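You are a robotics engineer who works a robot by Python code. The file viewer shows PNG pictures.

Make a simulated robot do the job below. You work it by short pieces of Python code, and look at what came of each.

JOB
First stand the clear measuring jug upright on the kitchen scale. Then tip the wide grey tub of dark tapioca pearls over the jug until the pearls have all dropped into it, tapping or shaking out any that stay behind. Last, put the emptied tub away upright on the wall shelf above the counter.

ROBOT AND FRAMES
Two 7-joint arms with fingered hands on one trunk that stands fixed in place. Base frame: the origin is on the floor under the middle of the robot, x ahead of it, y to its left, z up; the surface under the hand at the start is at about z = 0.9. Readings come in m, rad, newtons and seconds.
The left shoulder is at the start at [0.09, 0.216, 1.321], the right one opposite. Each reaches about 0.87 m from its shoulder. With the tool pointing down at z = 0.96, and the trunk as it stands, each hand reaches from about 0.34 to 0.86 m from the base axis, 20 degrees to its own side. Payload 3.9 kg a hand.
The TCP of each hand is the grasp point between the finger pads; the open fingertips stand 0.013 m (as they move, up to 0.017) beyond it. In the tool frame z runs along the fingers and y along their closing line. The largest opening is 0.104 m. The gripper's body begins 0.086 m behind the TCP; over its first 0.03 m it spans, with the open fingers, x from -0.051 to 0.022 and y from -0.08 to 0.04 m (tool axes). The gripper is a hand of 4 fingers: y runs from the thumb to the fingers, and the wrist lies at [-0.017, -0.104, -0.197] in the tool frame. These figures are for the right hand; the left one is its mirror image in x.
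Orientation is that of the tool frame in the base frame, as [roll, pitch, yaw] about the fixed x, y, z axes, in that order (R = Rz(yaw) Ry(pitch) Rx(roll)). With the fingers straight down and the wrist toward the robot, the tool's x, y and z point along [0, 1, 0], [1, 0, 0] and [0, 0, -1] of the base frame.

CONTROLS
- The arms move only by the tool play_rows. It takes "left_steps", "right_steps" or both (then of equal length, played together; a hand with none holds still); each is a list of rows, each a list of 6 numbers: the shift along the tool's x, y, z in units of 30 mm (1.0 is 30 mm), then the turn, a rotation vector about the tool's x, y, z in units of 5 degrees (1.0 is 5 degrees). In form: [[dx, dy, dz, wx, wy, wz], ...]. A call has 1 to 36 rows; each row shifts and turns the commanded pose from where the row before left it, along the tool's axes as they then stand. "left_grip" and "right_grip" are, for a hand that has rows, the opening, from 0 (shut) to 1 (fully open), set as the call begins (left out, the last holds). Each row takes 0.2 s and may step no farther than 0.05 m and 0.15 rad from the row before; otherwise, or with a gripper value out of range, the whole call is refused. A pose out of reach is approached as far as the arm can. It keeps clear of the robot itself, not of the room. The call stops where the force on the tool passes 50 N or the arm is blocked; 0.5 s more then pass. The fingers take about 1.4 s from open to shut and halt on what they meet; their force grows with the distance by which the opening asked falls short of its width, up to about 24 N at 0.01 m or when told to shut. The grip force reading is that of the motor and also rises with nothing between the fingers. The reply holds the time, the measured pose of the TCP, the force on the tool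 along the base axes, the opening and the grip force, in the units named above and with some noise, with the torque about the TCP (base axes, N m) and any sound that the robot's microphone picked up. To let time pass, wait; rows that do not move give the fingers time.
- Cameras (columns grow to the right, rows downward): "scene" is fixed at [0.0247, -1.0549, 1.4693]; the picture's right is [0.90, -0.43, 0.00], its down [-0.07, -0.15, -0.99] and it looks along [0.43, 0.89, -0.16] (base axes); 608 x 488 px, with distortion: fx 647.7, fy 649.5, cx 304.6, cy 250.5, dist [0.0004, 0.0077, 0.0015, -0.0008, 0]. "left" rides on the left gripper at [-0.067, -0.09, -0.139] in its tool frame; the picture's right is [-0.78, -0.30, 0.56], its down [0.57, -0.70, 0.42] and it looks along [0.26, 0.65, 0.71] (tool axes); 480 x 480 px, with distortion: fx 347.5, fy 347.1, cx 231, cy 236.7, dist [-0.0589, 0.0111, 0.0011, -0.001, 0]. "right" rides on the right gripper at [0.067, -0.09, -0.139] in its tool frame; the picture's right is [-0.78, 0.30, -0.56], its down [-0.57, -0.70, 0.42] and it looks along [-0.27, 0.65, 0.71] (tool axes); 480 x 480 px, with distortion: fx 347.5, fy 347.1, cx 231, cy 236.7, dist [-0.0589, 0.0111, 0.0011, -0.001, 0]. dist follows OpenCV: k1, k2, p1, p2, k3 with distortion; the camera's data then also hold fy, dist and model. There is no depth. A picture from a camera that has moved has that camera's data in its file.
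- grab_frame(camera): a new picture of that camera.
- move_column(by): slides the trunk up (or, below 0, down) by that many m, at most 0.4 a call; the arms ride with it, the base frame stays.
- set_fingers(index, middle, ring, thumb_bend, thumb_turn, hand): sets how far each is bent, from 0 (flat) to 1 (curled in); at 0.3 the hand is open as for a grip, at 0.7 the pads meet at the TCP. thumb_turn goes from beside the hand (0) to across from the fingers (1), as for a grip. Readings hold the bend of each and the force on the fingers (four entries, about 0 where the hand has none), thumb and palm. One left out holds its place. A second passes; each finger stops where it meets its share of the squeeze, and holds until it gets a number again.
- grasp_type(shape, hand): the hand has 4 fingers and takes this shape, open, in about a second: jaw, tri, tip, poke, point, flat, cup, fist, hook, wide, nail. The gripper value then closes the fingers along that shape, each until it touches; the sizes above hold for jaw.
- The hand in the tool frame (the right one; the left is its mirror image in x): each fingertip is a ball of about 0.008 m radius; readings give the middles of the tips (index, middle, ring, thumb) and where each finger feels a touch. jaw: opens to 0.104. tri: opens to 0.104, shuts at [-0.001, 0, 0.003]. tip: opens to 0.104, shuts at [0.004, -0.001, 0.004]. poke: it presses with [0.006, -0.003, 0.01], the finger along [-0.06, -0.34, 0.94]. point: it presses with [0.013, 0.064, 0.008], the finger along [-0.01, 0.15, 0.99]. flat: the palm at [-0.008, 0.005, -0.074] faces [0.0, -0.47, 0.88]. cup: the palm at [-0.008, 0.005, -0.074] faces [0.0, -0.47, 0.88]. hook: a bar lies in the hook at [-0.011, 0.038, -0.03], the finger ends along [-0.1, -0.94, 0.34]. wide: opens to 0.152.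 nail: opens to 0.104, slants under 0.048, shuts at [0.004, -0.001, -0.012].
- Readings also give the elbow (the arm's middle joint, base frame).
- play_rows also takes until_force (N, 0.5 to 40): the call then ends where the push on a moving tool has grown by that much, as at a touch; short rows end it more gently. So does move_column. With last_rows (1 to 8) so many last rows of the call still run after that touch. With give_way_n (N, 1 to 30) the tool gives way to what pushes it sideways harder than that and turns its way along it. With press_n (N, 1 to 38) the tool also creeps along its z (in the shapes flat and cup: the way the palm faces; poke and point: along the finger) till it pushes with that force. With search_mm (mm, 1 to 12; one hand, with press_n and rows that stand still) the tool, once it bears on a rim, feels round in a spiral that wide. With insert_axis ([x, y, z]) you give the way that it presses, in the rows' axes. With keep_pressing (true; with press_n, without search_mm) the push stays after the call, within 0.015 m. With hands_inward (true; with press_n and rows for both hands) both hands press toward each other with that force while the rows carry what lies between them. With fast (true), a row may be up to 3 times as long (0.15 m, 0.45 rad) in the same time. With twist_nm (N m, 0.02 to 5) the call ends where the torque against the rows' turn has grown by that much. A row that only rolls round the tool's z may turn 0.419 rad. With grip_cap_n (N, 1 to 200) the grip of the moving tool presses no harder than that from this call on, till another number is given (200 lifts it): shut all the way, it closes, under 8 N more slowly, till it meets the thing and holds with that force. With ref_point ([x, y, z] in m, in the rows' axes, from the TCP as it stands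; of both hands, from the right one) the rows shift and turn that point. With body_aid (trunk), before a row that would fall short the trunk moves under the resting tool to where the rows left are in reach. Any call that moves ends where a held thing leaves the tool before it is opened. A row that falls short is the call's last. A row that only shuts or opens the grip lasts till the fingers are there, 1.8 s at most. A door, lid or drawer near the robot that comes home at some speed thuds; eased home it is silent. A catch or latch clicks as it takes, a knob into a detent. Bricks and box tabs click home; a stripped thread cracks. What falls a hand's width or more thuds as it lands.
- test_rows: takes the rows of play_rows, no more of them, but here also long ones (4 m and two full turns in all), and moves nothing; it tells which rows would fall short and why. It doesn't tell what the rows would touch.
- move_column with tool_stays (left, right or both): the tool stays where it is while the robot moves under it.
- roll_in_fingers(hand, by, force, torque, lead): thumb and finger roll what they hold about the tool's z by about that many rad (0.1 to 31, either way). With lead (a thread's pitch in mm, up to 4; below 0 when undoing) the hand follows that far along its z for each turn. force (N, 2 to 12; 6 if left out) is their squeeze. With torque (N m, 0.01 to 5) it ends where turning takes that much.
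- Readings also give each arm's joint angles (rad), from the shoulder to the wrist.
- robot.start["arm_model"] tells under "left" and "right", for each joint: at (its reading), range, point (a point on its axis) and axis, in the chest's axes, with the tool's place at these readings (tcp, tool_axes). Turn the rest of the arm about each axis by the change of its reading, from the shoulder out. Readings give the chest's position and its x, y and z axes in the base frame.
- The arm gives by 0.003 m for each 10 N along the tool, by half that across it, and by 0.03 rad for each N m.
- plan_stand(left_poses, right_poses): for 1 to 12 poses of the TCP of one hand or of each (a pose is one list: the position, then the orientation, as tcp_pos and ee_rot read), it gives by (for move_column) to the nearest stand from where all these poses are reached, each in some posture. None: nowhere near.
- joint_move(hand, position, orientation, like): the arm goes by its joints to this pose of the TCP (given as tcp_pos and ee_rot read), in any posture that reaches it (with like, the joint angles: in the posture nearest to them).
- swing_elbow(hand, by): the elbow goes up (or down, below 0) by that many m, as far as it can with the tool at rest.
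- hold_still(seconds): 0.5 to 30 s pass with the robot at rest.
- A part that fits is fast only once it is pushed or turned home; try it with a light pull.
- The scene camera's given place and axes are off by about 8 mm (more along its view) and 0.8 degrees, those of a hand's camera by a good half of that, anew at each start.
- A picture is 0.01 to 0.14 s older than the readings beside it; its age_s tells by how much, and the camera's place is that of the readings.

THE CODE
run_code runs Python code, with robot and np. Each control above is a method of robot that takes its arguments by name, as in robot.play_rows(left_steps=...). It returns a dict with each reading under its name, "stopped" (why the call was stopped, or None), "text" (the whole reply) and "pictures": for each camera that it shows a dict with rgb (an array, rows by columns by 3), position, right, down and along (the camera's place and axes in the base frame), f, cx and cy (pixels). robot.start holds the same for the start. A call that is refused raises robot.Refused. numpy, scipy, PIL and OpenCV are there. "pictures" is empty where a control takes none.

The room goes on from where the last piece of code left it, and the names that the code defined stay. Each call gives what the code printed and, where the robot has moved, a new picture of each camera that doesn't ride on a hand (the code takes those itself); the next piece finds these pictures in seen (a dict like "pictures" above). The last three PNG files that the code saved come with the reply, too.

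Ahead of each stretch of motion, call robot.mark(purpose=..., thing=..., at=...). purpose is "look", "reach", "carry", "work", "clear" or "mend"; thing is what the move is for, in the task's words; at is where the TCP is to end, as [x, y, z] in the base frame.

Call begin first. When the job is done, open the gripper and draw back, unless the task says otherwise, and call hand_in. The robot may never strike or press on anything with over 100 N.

Request:
begin()

```text
The code runs in /workdir/runs/start0.
time: 0.0
left_tcp_pos: [0.4666, 0.2192, 1.5091]
left_ee_rot: [3.141, -0.001, 1.571]
left_ft_force: [0.1, 1.0, -0.1]
left_torque: [0.06, 0.0, 0.0]
left_width: 0.1037
left_gripper_force: 0.0
left_shape: jaw
left_bend: [0.3, 0.3, 0.3, 0.3, 0.98]
left_finger forces: [0.1, 0.0, 0.1, 0.0, 0.0, 0.1]
left_fingertips: [[-0.0119, 0.0593, 0.0028], [0.0113, 0.0601, 0.0041], [0.0355, 0.0599, 0.0], [-0.0009, -0.0597, 0.0005]]
left_joint angles: [1.773, 1.325, -0.625, 1.475, -1.641, 1.993, -2.59]
left_elbow: [0.2467, 0.4268, 1.4466]
right_tcp_pos: [0.4053, -0.227, 1.504]
right_ee_rot: [-3.141, 0.0, 1.571]
right_ft_force: [0.6, 0.1, 0.9]
right_torque: [0.01, -0.02, 0.01]
right_width: 0.1039
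right_gripper_force: 0.0
right_shape: jaw
right_bend: [0.3, 0.3, 0.3, 0.3, 0.98]
right_finger forces: [0.1, 0.0, 0.0, 0.1, 0.0, 0.0]
right_fingertips: [[0.0122, 0.0592, 0.0026], [-0.0112, 0.0599, 0.0037], [-0.0356, 0.059, 0.0002], [-0.0002, -0.0592, 0.0008]]
right_joint angles: [1.777, 1.485, -0.613, 1.639, -1.477, 2.011, -2.512]
right_elbow: [0.2077, -0.4499, 1.4489]
trunk travel left (down, up): [-0.75, 0.19]
chest position: [0.0007, -0.0002, 1.2968]
chest axes: [[1.0, -0.0002, -0.0002], [0.0002, 1.0, 0.0], [0.0002, 0.0, 1.0]]
at 0 s; pictures: scene
```

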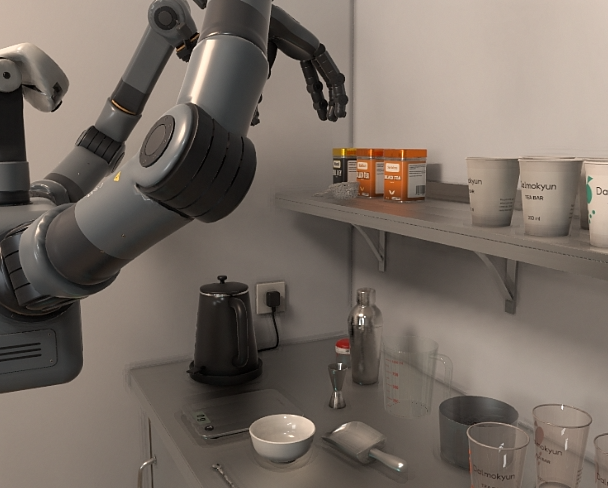

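```python
from PIL import Image
import cv2, json
print(robot.start.keys())
print(json.dumps(robot.start['arm_model'], default=lambda o: o.tolist()))
def save(pic,name,scale=1,crop=None):
    im=Image.fromarray(np.asarray(pic['rgb']).astype(np.uint8))
    if crop: im=im.crop(crop)
    if scale!=1: im=im.resize((int(im.width*scale),int(im.height*scale)),Image.LANCZOS)
    im.save(name)
def grab(c):
    r=robot.grab_frame(camera=c)
    return r['pictures'][c]
P0={c:grab(c) for c in ['scene','left','right']}
for c in P0:
    print(c,{k:v for k,v in P0[c].items() if k!='rgb'})
save(P0['scene'],'s0.png',2.5)
save(P0['left'],'l0.png',2)
save(P0['right'],'r0.png',2)
```

```text
dict_keys(['stopped', 'text', 'time', 'left_tcp_pos', 'left_ee_rot', 'left_ft_force', 'left_torque', 'left_width', 'left_gripper_force', 'left_shape', 'left_bend', 'left_finger forces', 'left_fingertips', 'left_joint angles', 'left_elbow', 'right_tcp_pos', 'right_ee_rot', 'right_ft_force', 'right_torque', 'right_width', 'right_gripper_force', 'right_shape', 'right_bend', 'right_finger forces', 'right_fingertips', 'right_joint angles', 'right_elbow', 'trunk travel left (down, up)', 'chest position', 'chest axes', 'pictures', 'arm_model'])
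{"left": {"at": [1.77378, 1.32418, -0.62518, 1.47463, -1.64131, 1.99352, -2.59042], "range": [[-1.15192, 2.96706], [-0.40143, 2.56563], [-2.56563, 2.56563], [0.03491, 2.51327], [-2.86234, 2.86234], [-2.00713, 2.00713], [-3.00197, 3.00197]], "point": [[0.0698, 0.1535, 0.0001], [0.0899, 0.2158, 0.0237], [0.1341, 0.2839, 0.0543], [0.2468, 0.4263, 0.1484], [0.3017, 0.3991, 0.2435], [0.3625, 0.2361, 0.4085], [0.3956, 0.2361, 0.3646]], "axis": [[0.0, -0.9553, -0.2955], [-0.2018, -0.2894, 0.9357], [-0.509, -0.7852, -0.3527], [0.7966, -0.2745, -0.5385], [-0.3734, 0.4771, -0.7956], [0.418, 0.8521, 0.3149], [-0.602, 0.0003, 0.7985]], "slides": [false, false, false, false, false, false, false], "tcp": [0.467, 0.2192, 0.212], "tool_axes": [[-0.0001, 1.0, -0.0005], [1.0, 0.0001, 0.0003], [0.0003, -0.0005, -1.0]]}, "right": {"at": [1.77605, 1.48562, -0.61174, 1.63939, -1.47672, 2.00992, -2.51118], "range": [[-1.15192, 2.96706], [-0.40143, 2.56563], [-2.56563, 2.56563], [0.03491, 2.51327], [-2.86234, 2.86234], [-2.00713, 2.00713], [-3.00197, 3.00197]], "point": [[0.0698, -0.1535, 0.0001], [0.0899, -0.2157, 0.0237], [0.1218, -0.2906, 0.0538], [0.2068, -0.4511, 0.1481], [0.2542, -0.4176, 0.2451], [0.3013, -0.2443, 0.404], [0.3344, -0.2443, 0.3601]], "axis": [[0.0, -0.9553, 0.2955], [0.2039, -0.2893, -0.9353], [0.3677, -0.8628, 0.3471], [-0.8599, -0.1733, 0.4802], [0.3281, 0.5331, 0.7799], [-0.4703, 0.8082, -0.3546], [0.602, 0.0, -0.7985]], "slides": [false, false, false, false, false, false, false], "tcp": [0.4058, -0.2275, 0.2075], "tool_axes": [[0.0005, 1.0, 0.0004], [1.0, -0.0005, 0.0003], [0.0003, 0.0004, -1.0]]}}
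scene {'position': array([ 0.0247, -1.0549,  1.4693]), 'right': array([ 0.9022, -0.4314,  0.    ]), 'down': array([-0.0698, -0.146 , -0.9868]), 'along': array([ 0.4257,  0.8903, -0.1618]), 'f': 647.7, 'cx': 304.6, 'cy': 250.5, 'fy': 649.5, 'dist': array([ 0.0004,  0.0077,  0.0015, -0.0008,  0.    ]), 'model': 'radial', 'age_s': 0.084}
left {'position': array([0.3783, 0.152 , 1.6481]), 'right': array([-0.2965, -0.777 , -0.5554]), 'down': array([-0.7011,  0.572 , -0.4258]), 'along': array([ 0.6485,  0.2632, -0.7143]), 'f': 347.5, 'cx': 231.0, 'cy': 236.7, 'fy': 347.1, 'dist': array([-0.0589,  0.0111,  0.0011, -0.001 ,  0.    ]), 'model': 'radial', 'age_s': 0.031}
right {'position': array([ 0.3167, -0.1604,  1.6438]), 'right': array([ 0.2962, -0.7766,  0.5561]), 'down': array([-0.7011, -0.5722, -0.4255]), 'along': array([ 0.6486, -0.2638, -0.7139]), 'f': 347.5, 'cx': 231.0, 'cy': 236.7, 'fy': 347.1, 'dist': array([-0.0589,  0.0111,  0.0011, -0.001 ,  0.    ]), 'model': 'radial', 'age_s': 0.032}
at 0 s; pictures: s0.png, l0.png, r0.png
```

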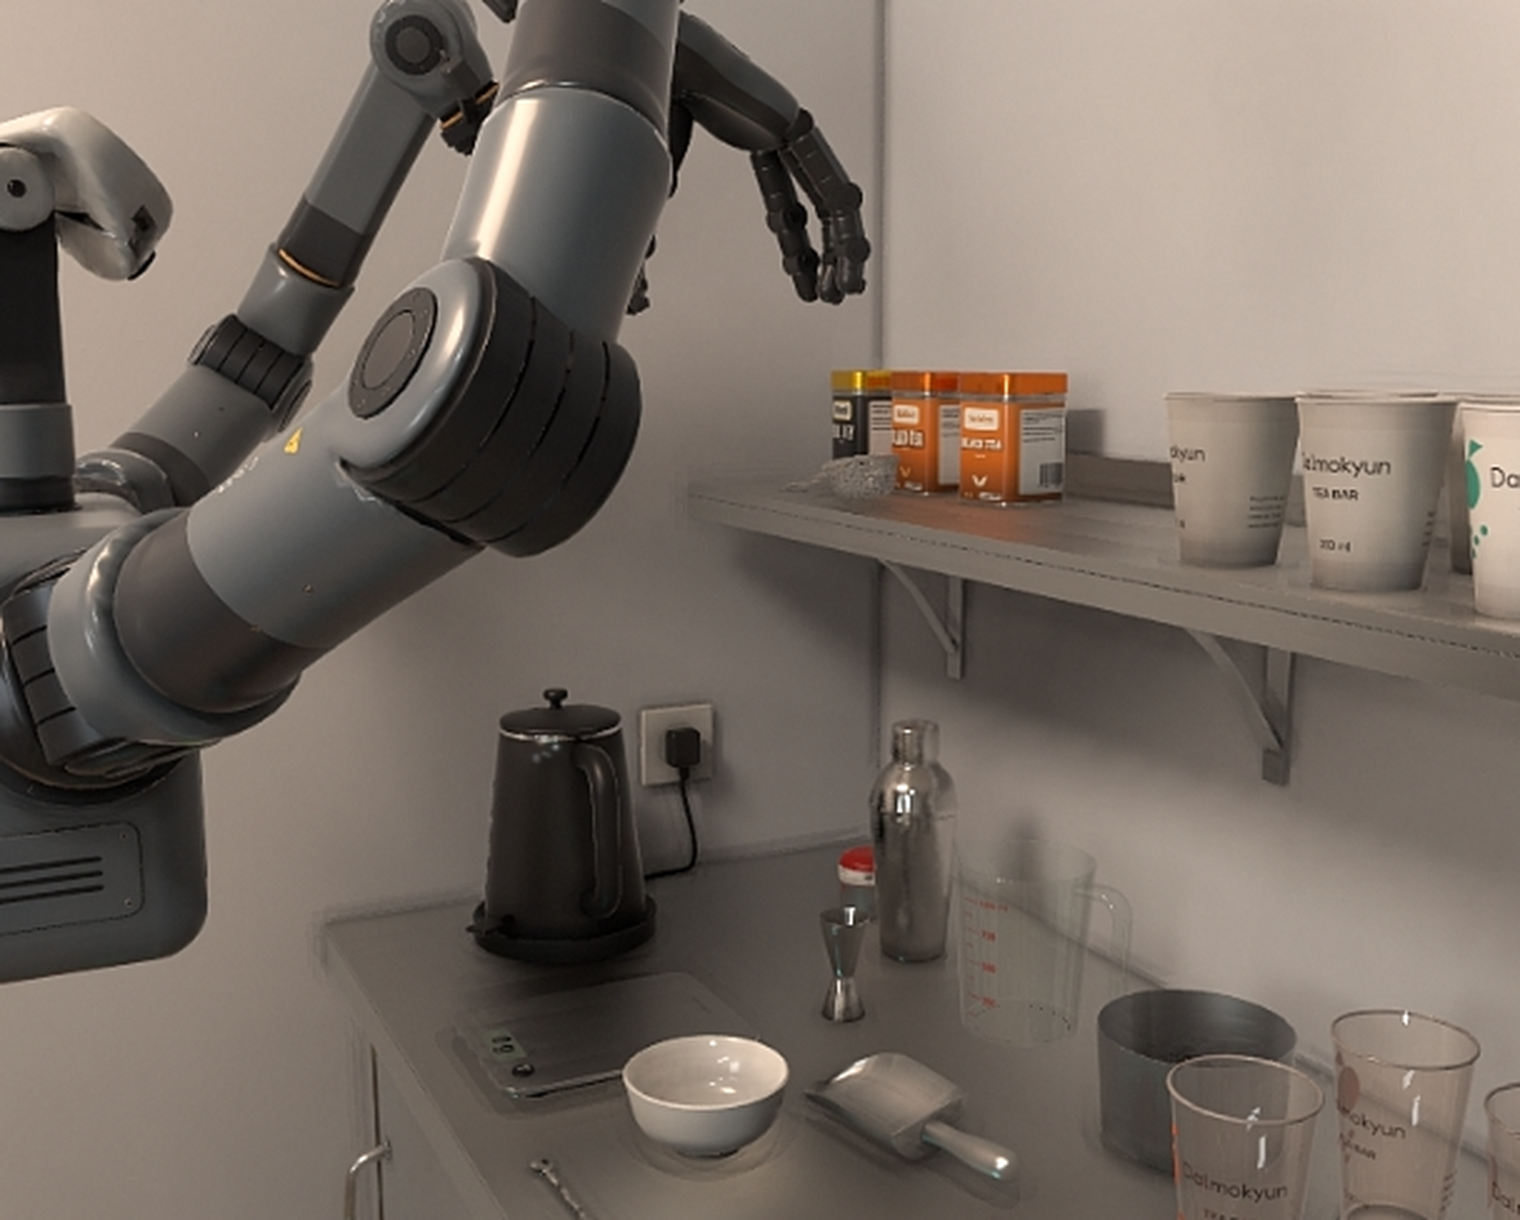

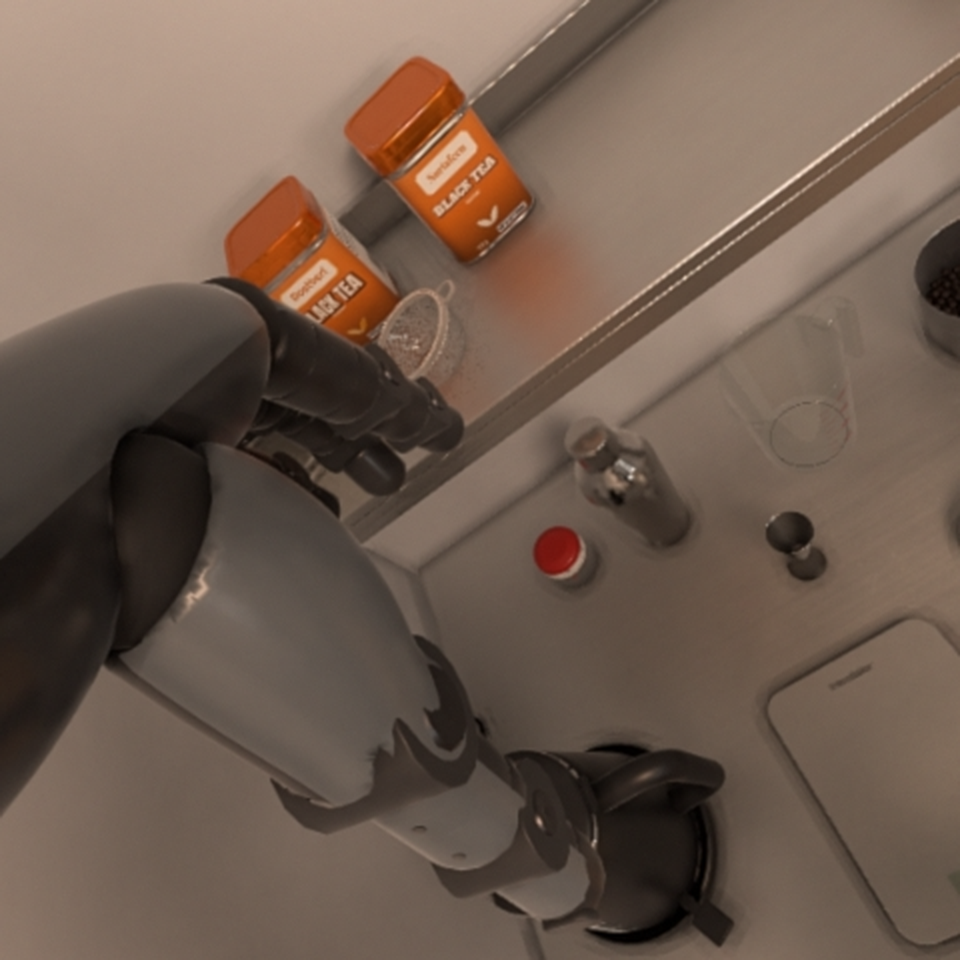

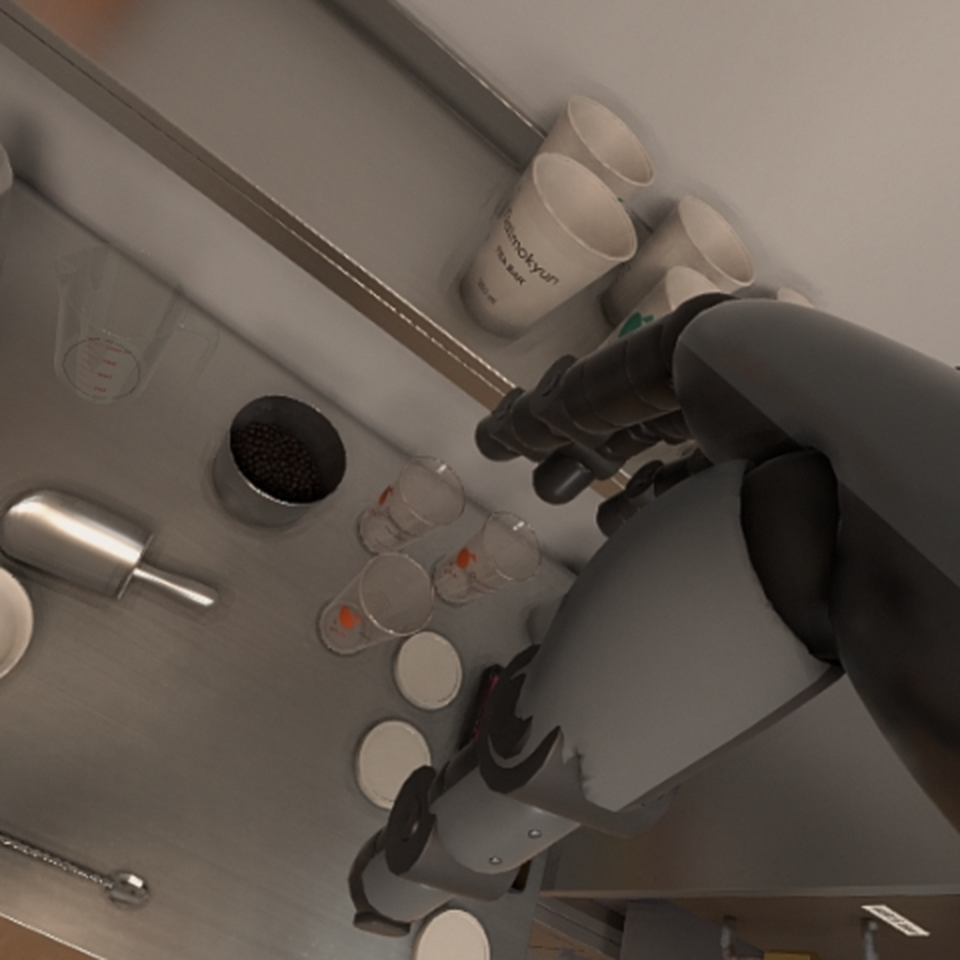

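```python
def grabavg(c,n=8):
    ps=[grab(c) for _ in range(n)]
    p=dict(ps[0]); p['rgb']=np.mean([q['rgb'].astype(float) for q in ps],0)
    for k in ['position','right','down','along']:
        p[k]=np.mean([q[k] for q in ps],0)
    return p
def Kof(p): return np.array([[p['f'],0,p['cx']],[0,p['fy'],p['cy']],[0,0,1.]])
def Rof(p):
    R=np.array([p['right'],p['down'],p['along']]); U,_,V=np.linalg.svd(R); return U@V
def ray(p,uv):
    n=cv2.undistortPoints(np.array([[uv]],float),Kof(p),np.array(p['dist'],float))[0,0]
    d=Rof(p).T@np.array([n[0],n[1],1]); return np.array(p['position']),d/np.linalg.norm(d)
def onz(p,uv,z):
    o,d=ray(p,uv); return o+d*(z-o[2])/d[2]
def onx(p,uv,x):
    o,d=ray(p,uv); return o+d*(x-o[0])/d[0]
def proj(p,X):
    X=np.atleast_2d(np.array(X,float)); c=(Rof(p)@(X-p['position']).T).T
    x=c[:,0]/c[:,2]; y=c[:,1]/c[:,2]; k1,k2,p1,p2,k3=p['dist']; r2=x*x+y*y
    f=1+k1*r2+k2*r2**2+k3*r2**3
    xd=x*f+2*p1*x*y+p2*(r2+2*x*x); yd=y*f+p1*(r2+2*y*y)+2*p2*x*y
    return np.stack([p['f']*xd+p['cx'],p['fy']*yd+p['cy']],1)
def tri(obs):
    A=np.zeros((3,3));b=np.zeros(3);rs=[]
    for p,uv in obs:
        o,d=ray(p,uv);M=np.eye(3)-np.outer(d,d);A+=M;b+=M@o;rs.append((o,M))
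    X=np.linalg.solve(A,b); return X,[round(float(np.linalg.norm(M@(X-o))),4) for o,M in rs]
def zoom(p,name,box,s=6,gain=None,pts=None,curves=None,grid=True):
    from PIL import ImageDraw
    a=np.asarray(p['rgb']).astype(float)
    x0,y0,x1,y1=box
    c=a[y0:y1,x0:x1]
    if gain=='auto':
        lo,hi=np.percentile(c,0.5),np.percentile(c,99.5); c=(c-lo)/(hi-lo)*255
    elif gain: c=255*(c/255)**gain
    c=np.clip(c,0,255).astype(np.uint8)
    im=Image.fromarray(c).resize((int((x1-x0)*s),int((y1-y0)*s)),Image.BICUBIC)
    d=ImageDraw.Draw(im)
    T=lambda u,v:((u-x0+.5)*s,(v-y0+.5)*s)
    if grid:
        st=10 if s>=5 else 20
        for u in range((x0//st+1)*st,x1,st):
            X,_=T(u,0); d.line([(X,0),(X,8)],fill=(255,255,0)); d.text((X+2,8),str(u),fill=(255,255,0))
        for v in range((y0//st+1)*st,y1,st):
            _,Y=T(0,v); d.line([(0,Y),(8,Y)],fill=(255,255,0)); d.text((10,Y-5),str(v),fill=(255,255,0))
    for q in (pts if pts is not None else []):
        X,Y=T(*q); d.ellipse([X-2,Y-2,X+2,Y+2],fill=(0,255,0))
    for cu in (curves or []):
        d.line([T(*q) for q in cu],fill=(0,255,255),width=1)
    im.save(name)
A0={c:grabavg(c) for c in ['scene','left','right']}
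zoom(A0['scene'],'a.png',(370,320,540,488),7,'auto')
zoom(A0['left'],'b.png',(340,90,480,260),7,'auto')
zoom(A0['right'],'c.png',(10,105,190,275),7,'auto')
```

```text
at 0 s; pictures: a.png, b.png, c.png
```

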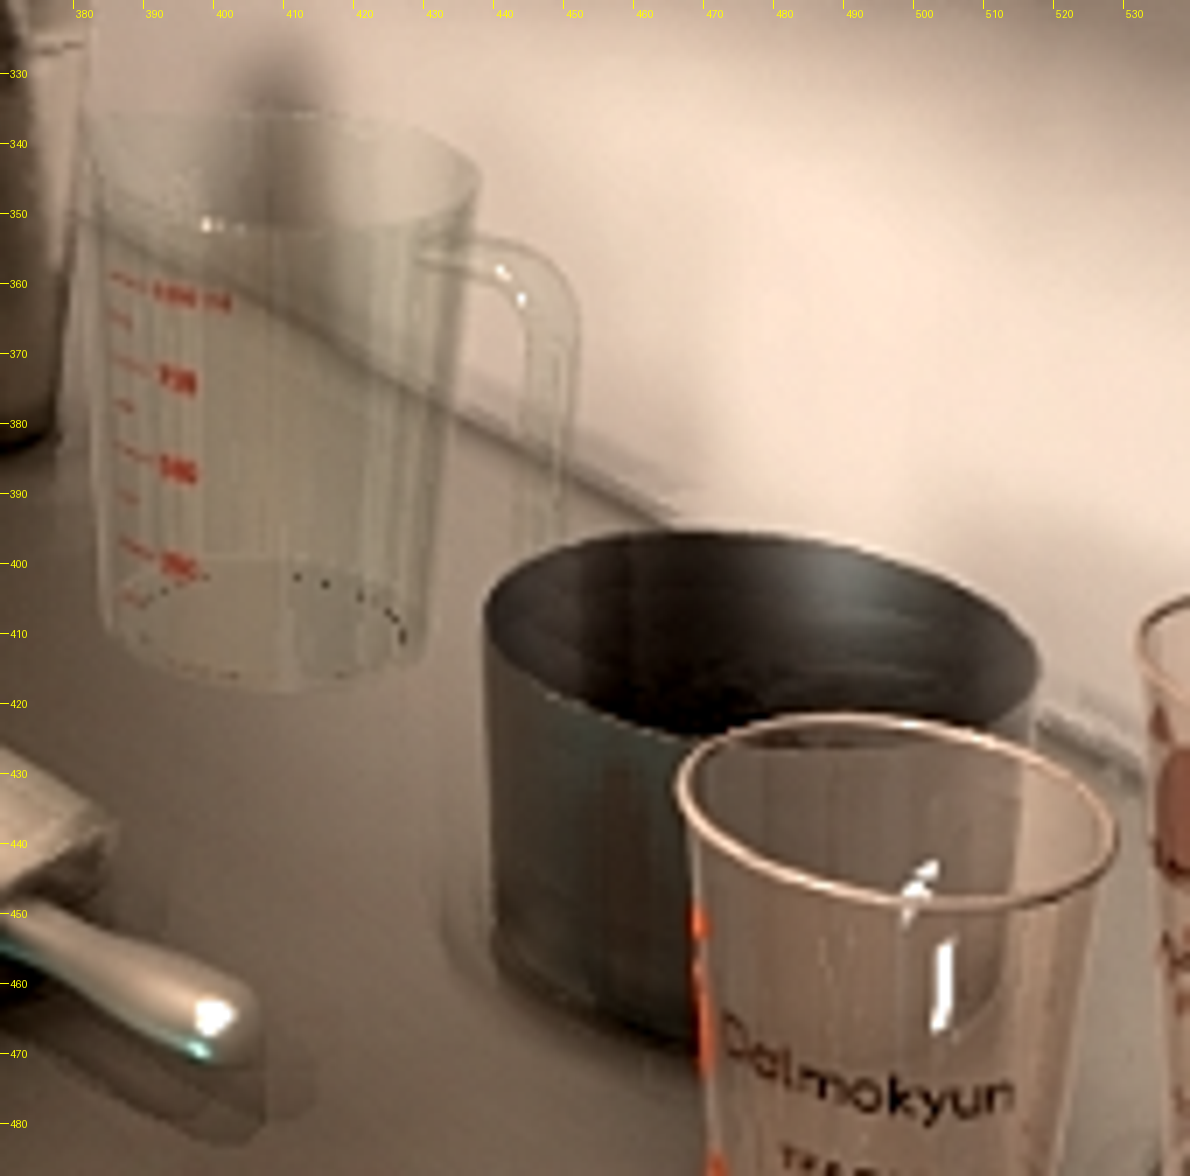

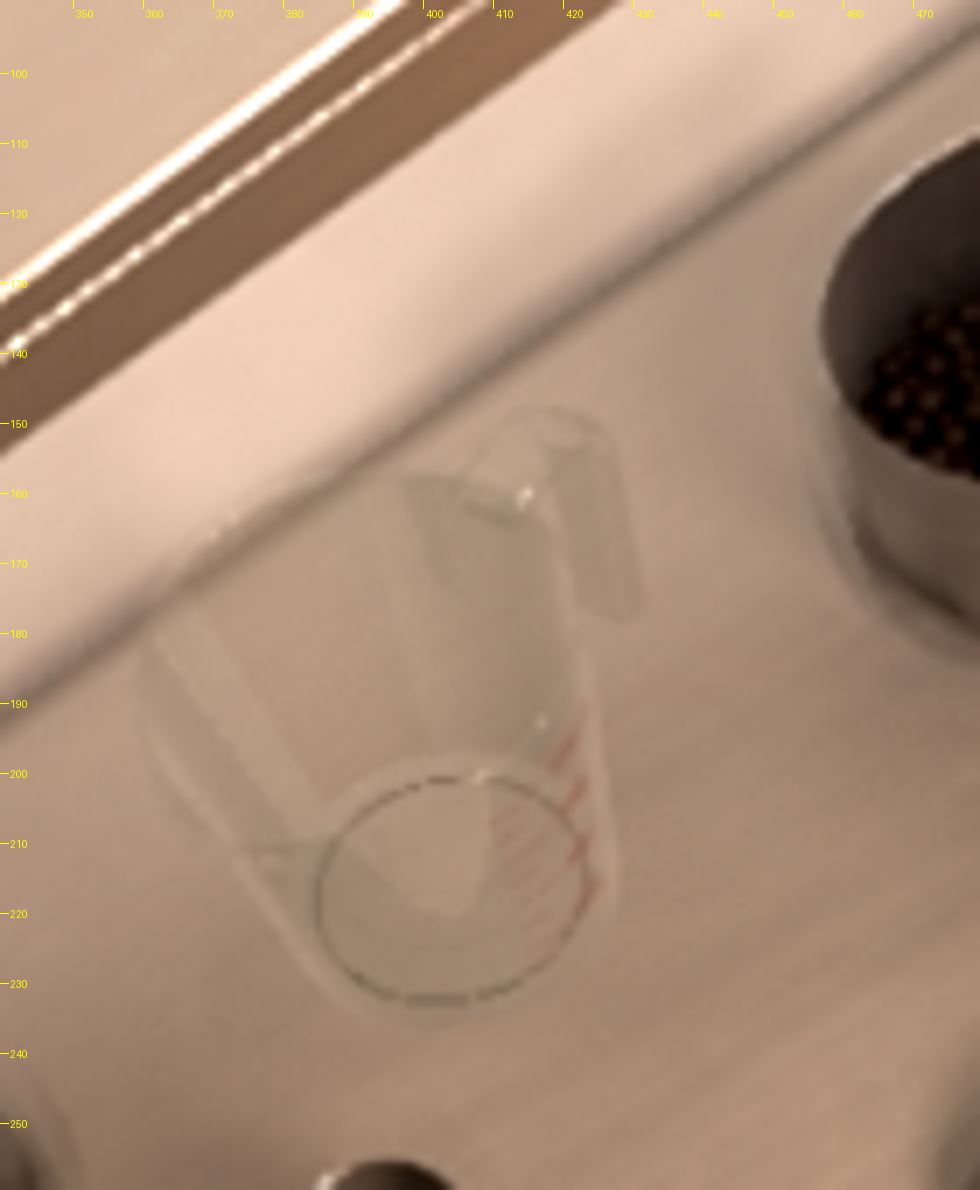

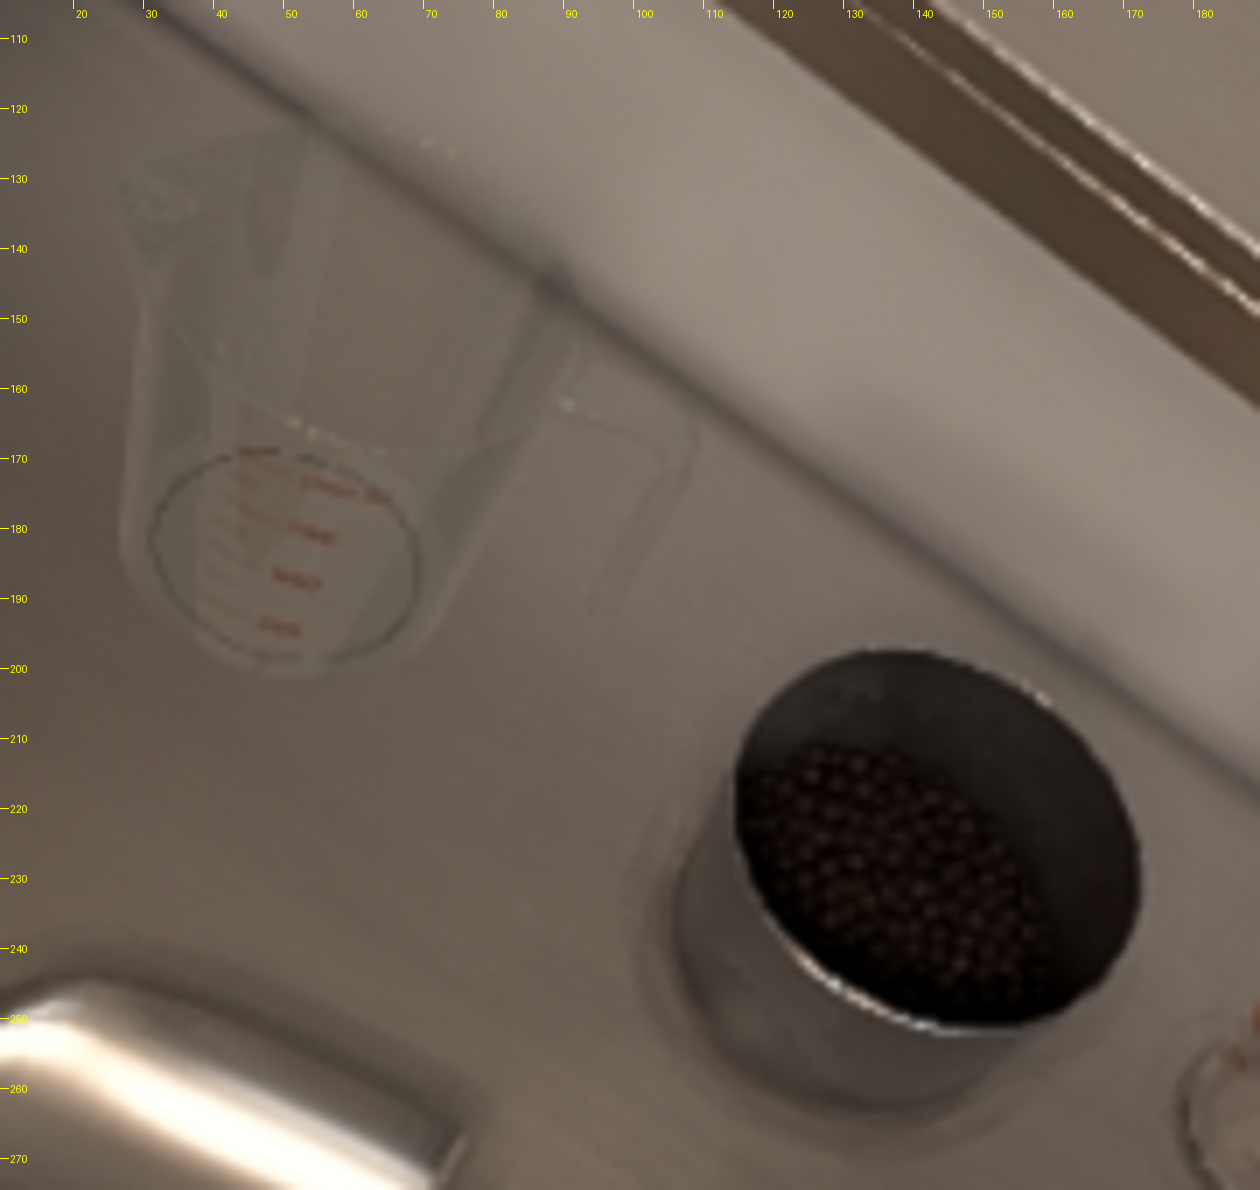

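```python
S,L,R_=A0['scene'],A0['left'],A0['right']
np.set_printoptions(precision=4,suppress=True)
print('jug bottom',tri([(L,(404.1,216.6)),(R_,(50.2,183.9)),(S,(407.4,409))]))
print('jug bottom LR',tri([(L,(404.1,216.6)),(R_,(50.2,183.9))]))
print('tub rim',tri([(R_,(10+938/7-.5,105+842/7-.5)),(S,(370+762/7-.5,320+638/7-.5))]))
zoom(S,'a.png',(110,260,420,488),4.5,0.7)
zoom(L,'b.png',(240,180,480,480),4,0.7)
zoom(S,'c.png',(260,120,608,330),4,0.8)
```

```text
jug bottom (array([0.7841, 0.0256, 0.9147]), [0.0032, 0.0041, 0.0015])
jug bottom LR (array([0.7936, 0.0257, 0.8986]), [0.0014, 0.0014])
tub rim (array([ 0.7778, -0.1978,  0.999 ]), [0.0016, 0.0016])
at 0 s; pictures: a.png, b.png, c.png
```

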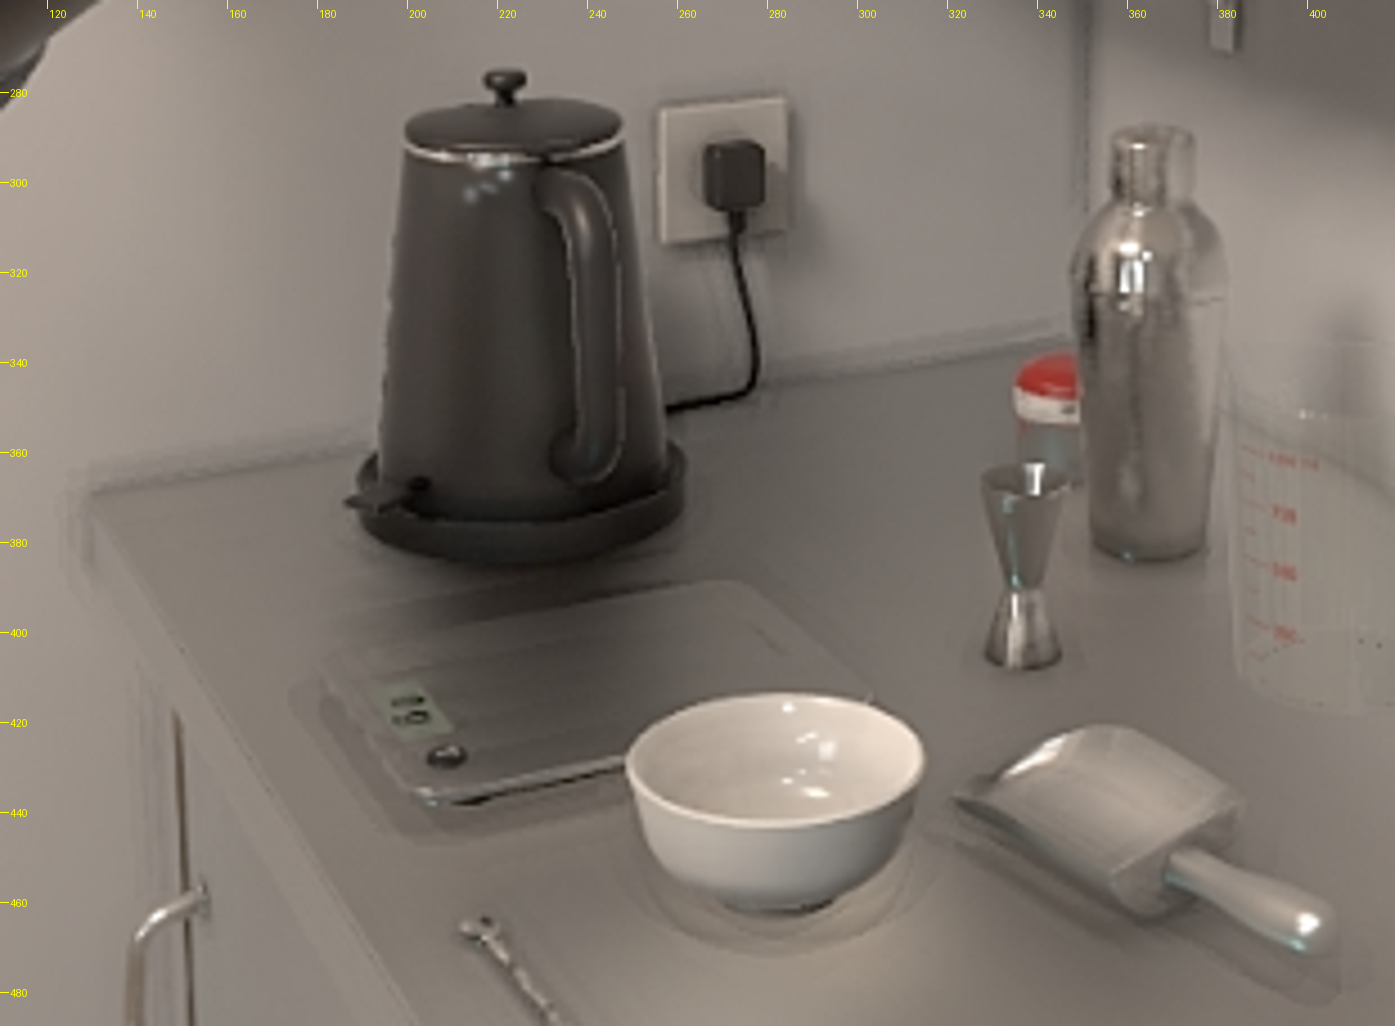

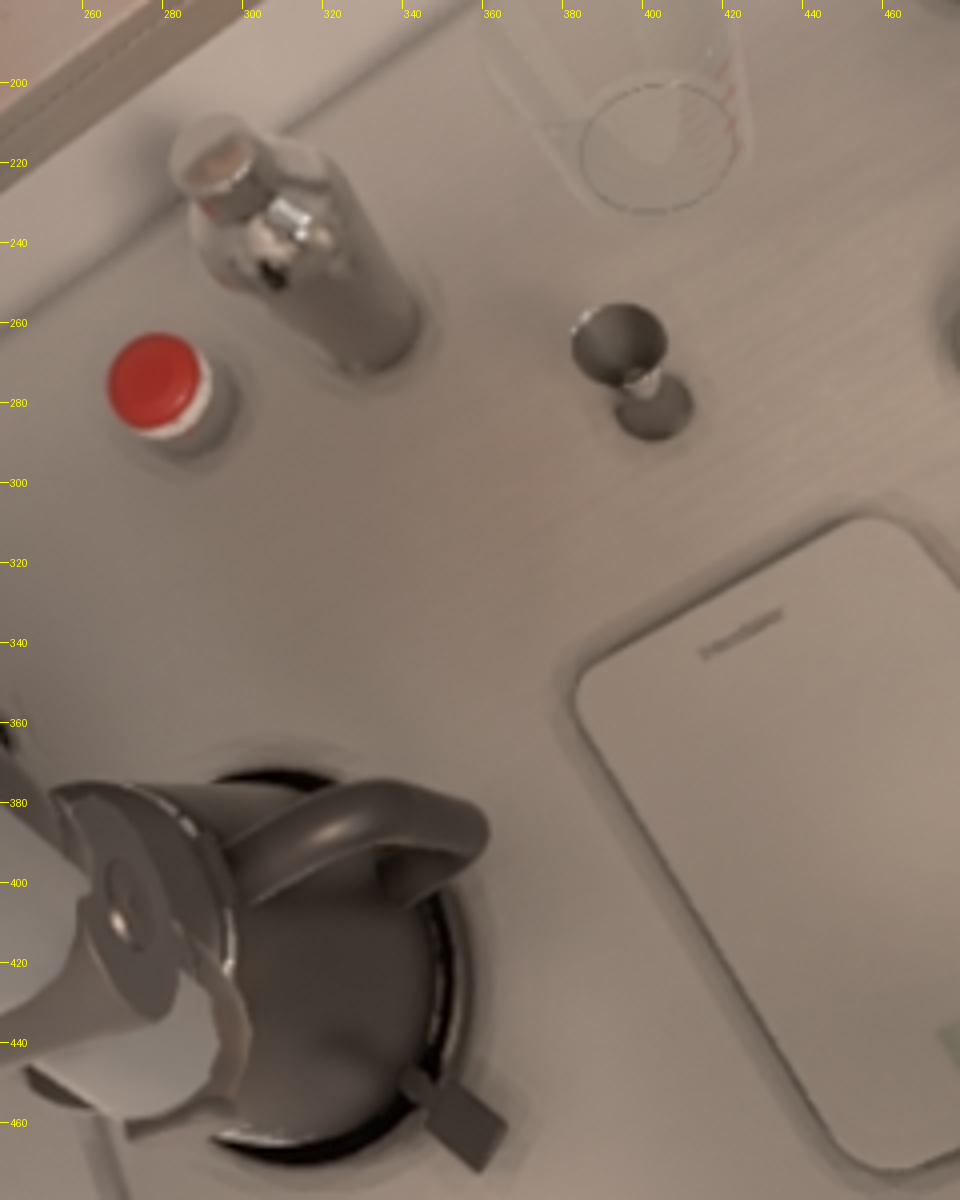

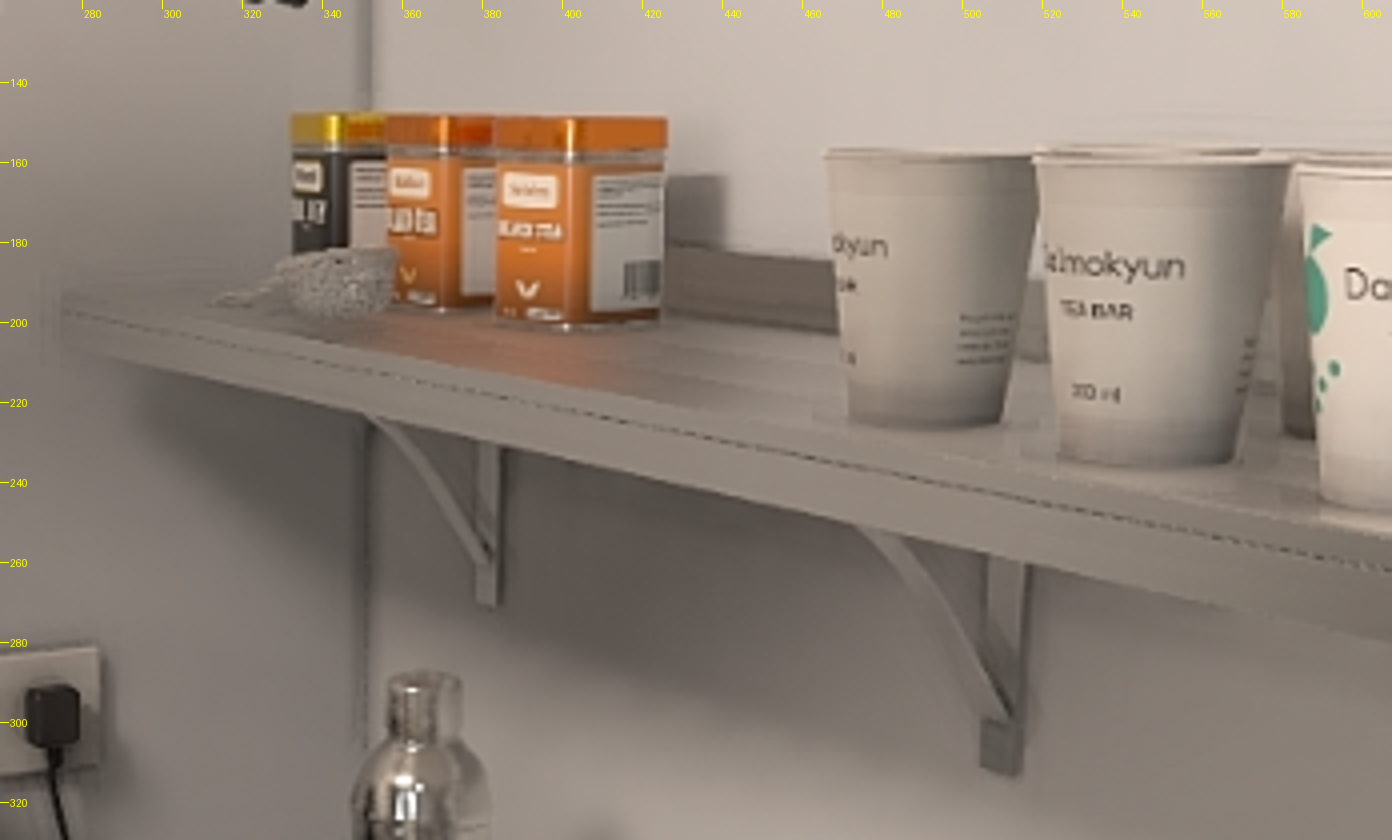

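```python
zoom(R_,'a.png',(95,185,285,375),6.5,0.6)
zoom(R_,'b.png',(0,225,130,470),5,0.8)
zoom(S,'c.png',(425,385,608,488),8,0.6)
```

```text
at 0 s; pictures: a.png, b.png, c.png
```

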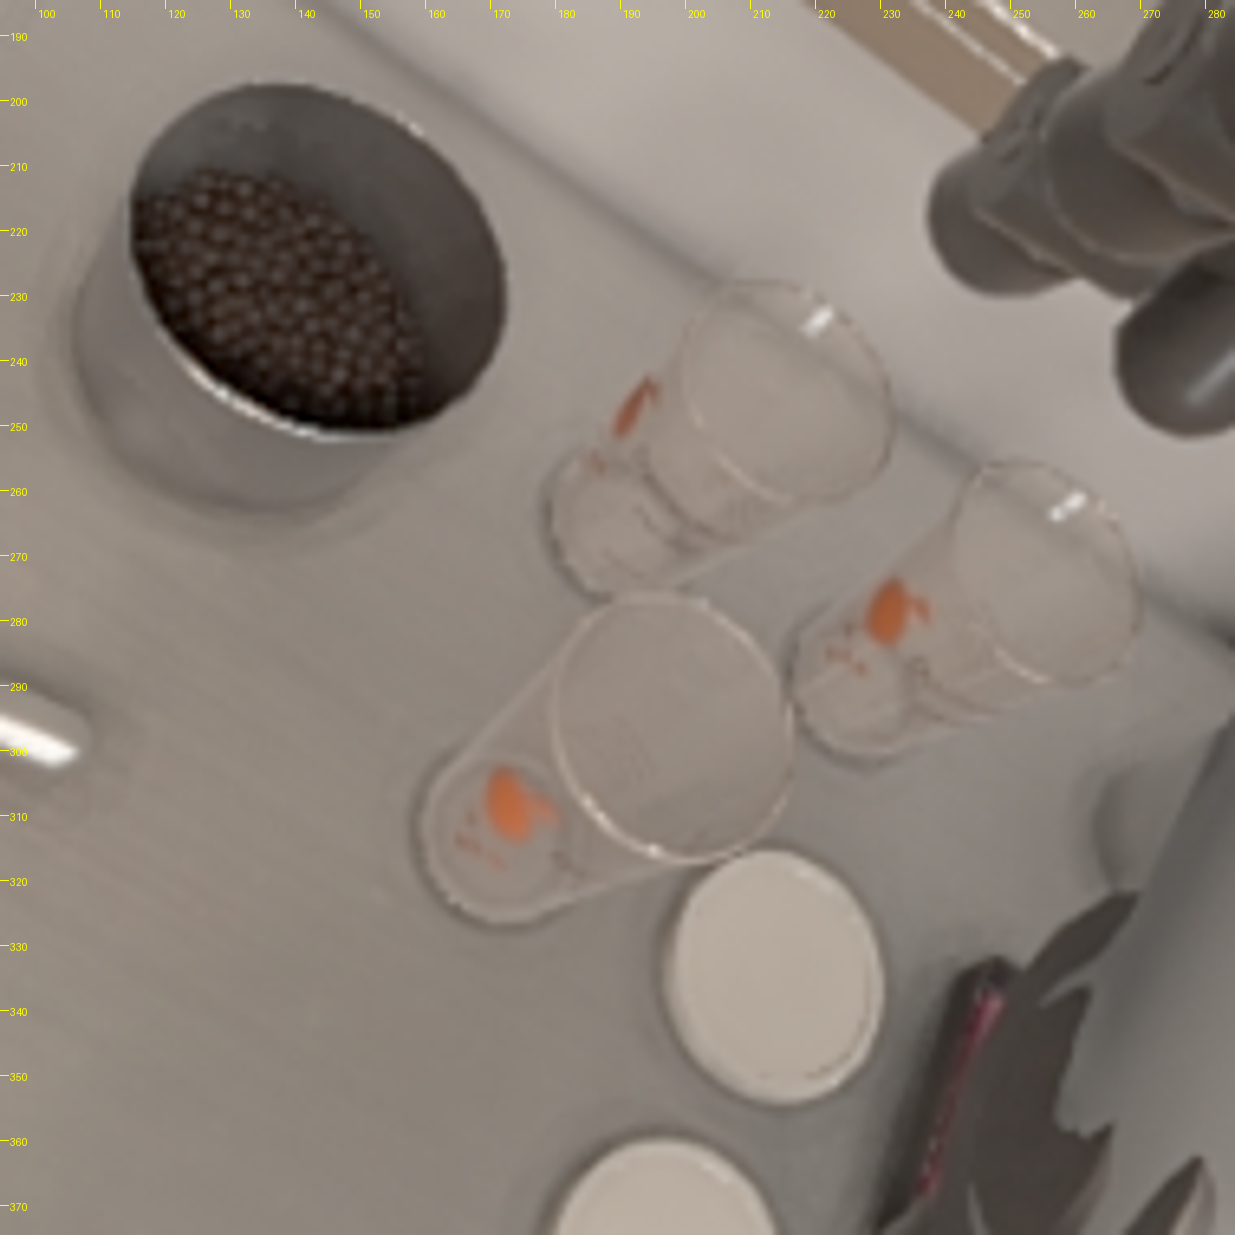

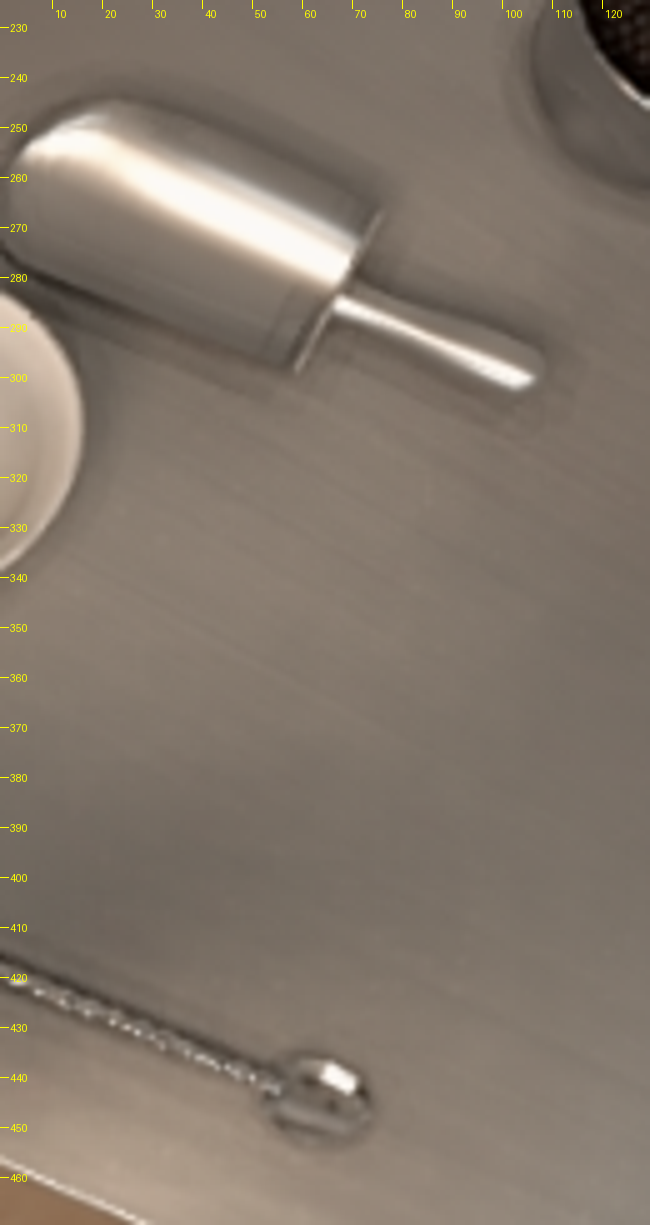

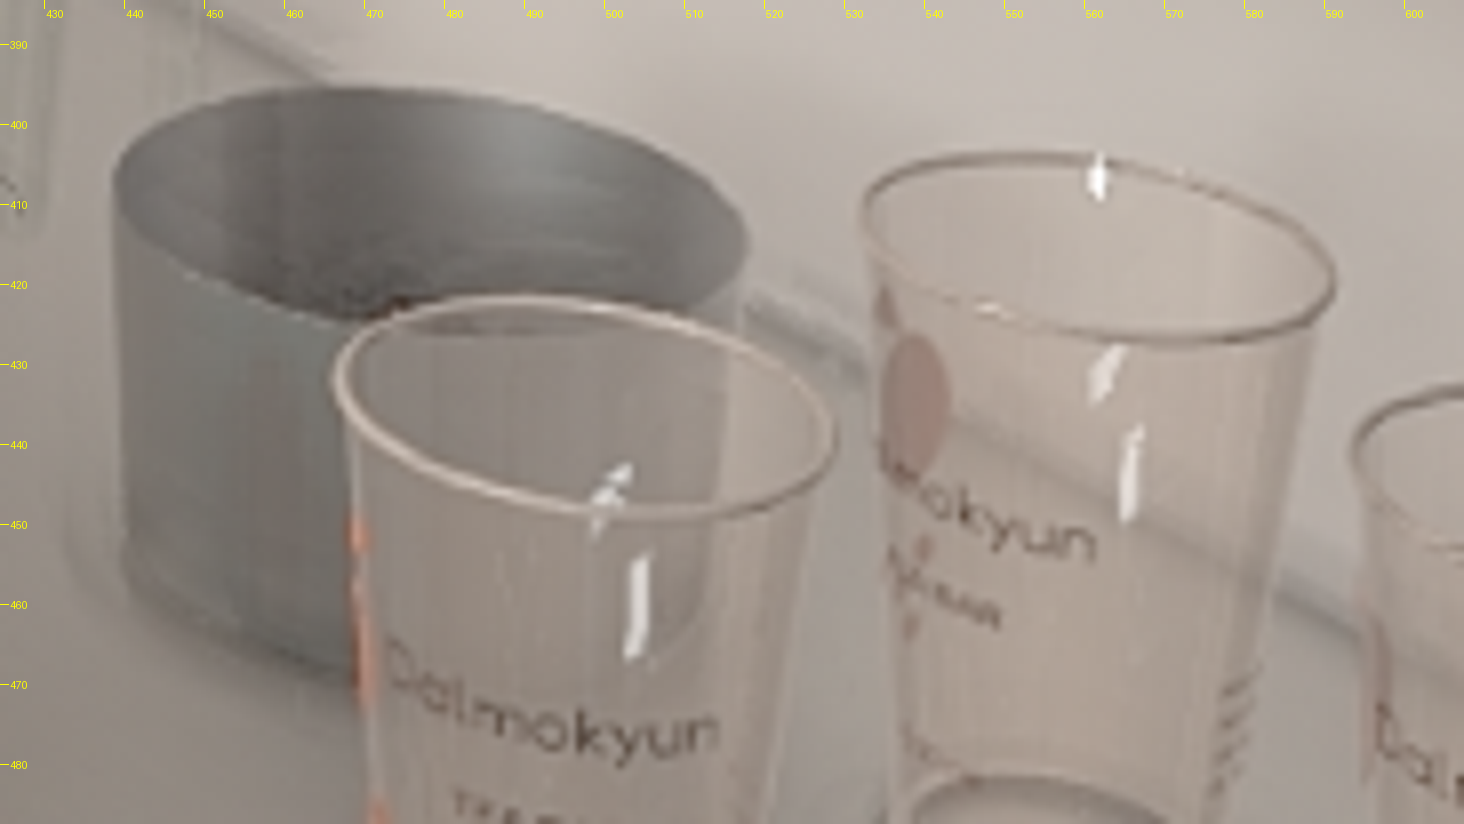

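```python
from scipy.spatial.transform import Rotation as Rot
def pose(r,h): return np.array(r[h+'_tcp_pos'],float),Rot.from_euler('xyz',r[h+'_ee_rot']).as_matrix()
def tips(r,h):
    p,Rm=pose(r,h); return p+np.array(r[h+'_fingertips'])@Rm.T
st=robot.start
zoom(S,'a.png',(235,40,365,140),9,0.6,pts=proj(S,tips(st,'left')))
zoom(L,'b.png',(100,10,300,270),5,0.8,pts=proj(L,tips(st,'left')))
zoom(R_,'c.png',(200,30,400,280),5,0.8,pts=proj(R_,tips(st,'right')))
print(proj(S,tips(st,'left')),proj(S,tips(st,'right')))
```

```text
[[259.6745 125.7867]
 [255.9298 126.6931]
 [251.6553 124.9817]
 [201.9462 124.0589]] [[328.4972 121.4257]
 [336.6666 121.7172]
 [344.5775 118.5563]
 [254.5467 118.3782]]
at 0 s; pictures: a.png, b.png, c.png
```

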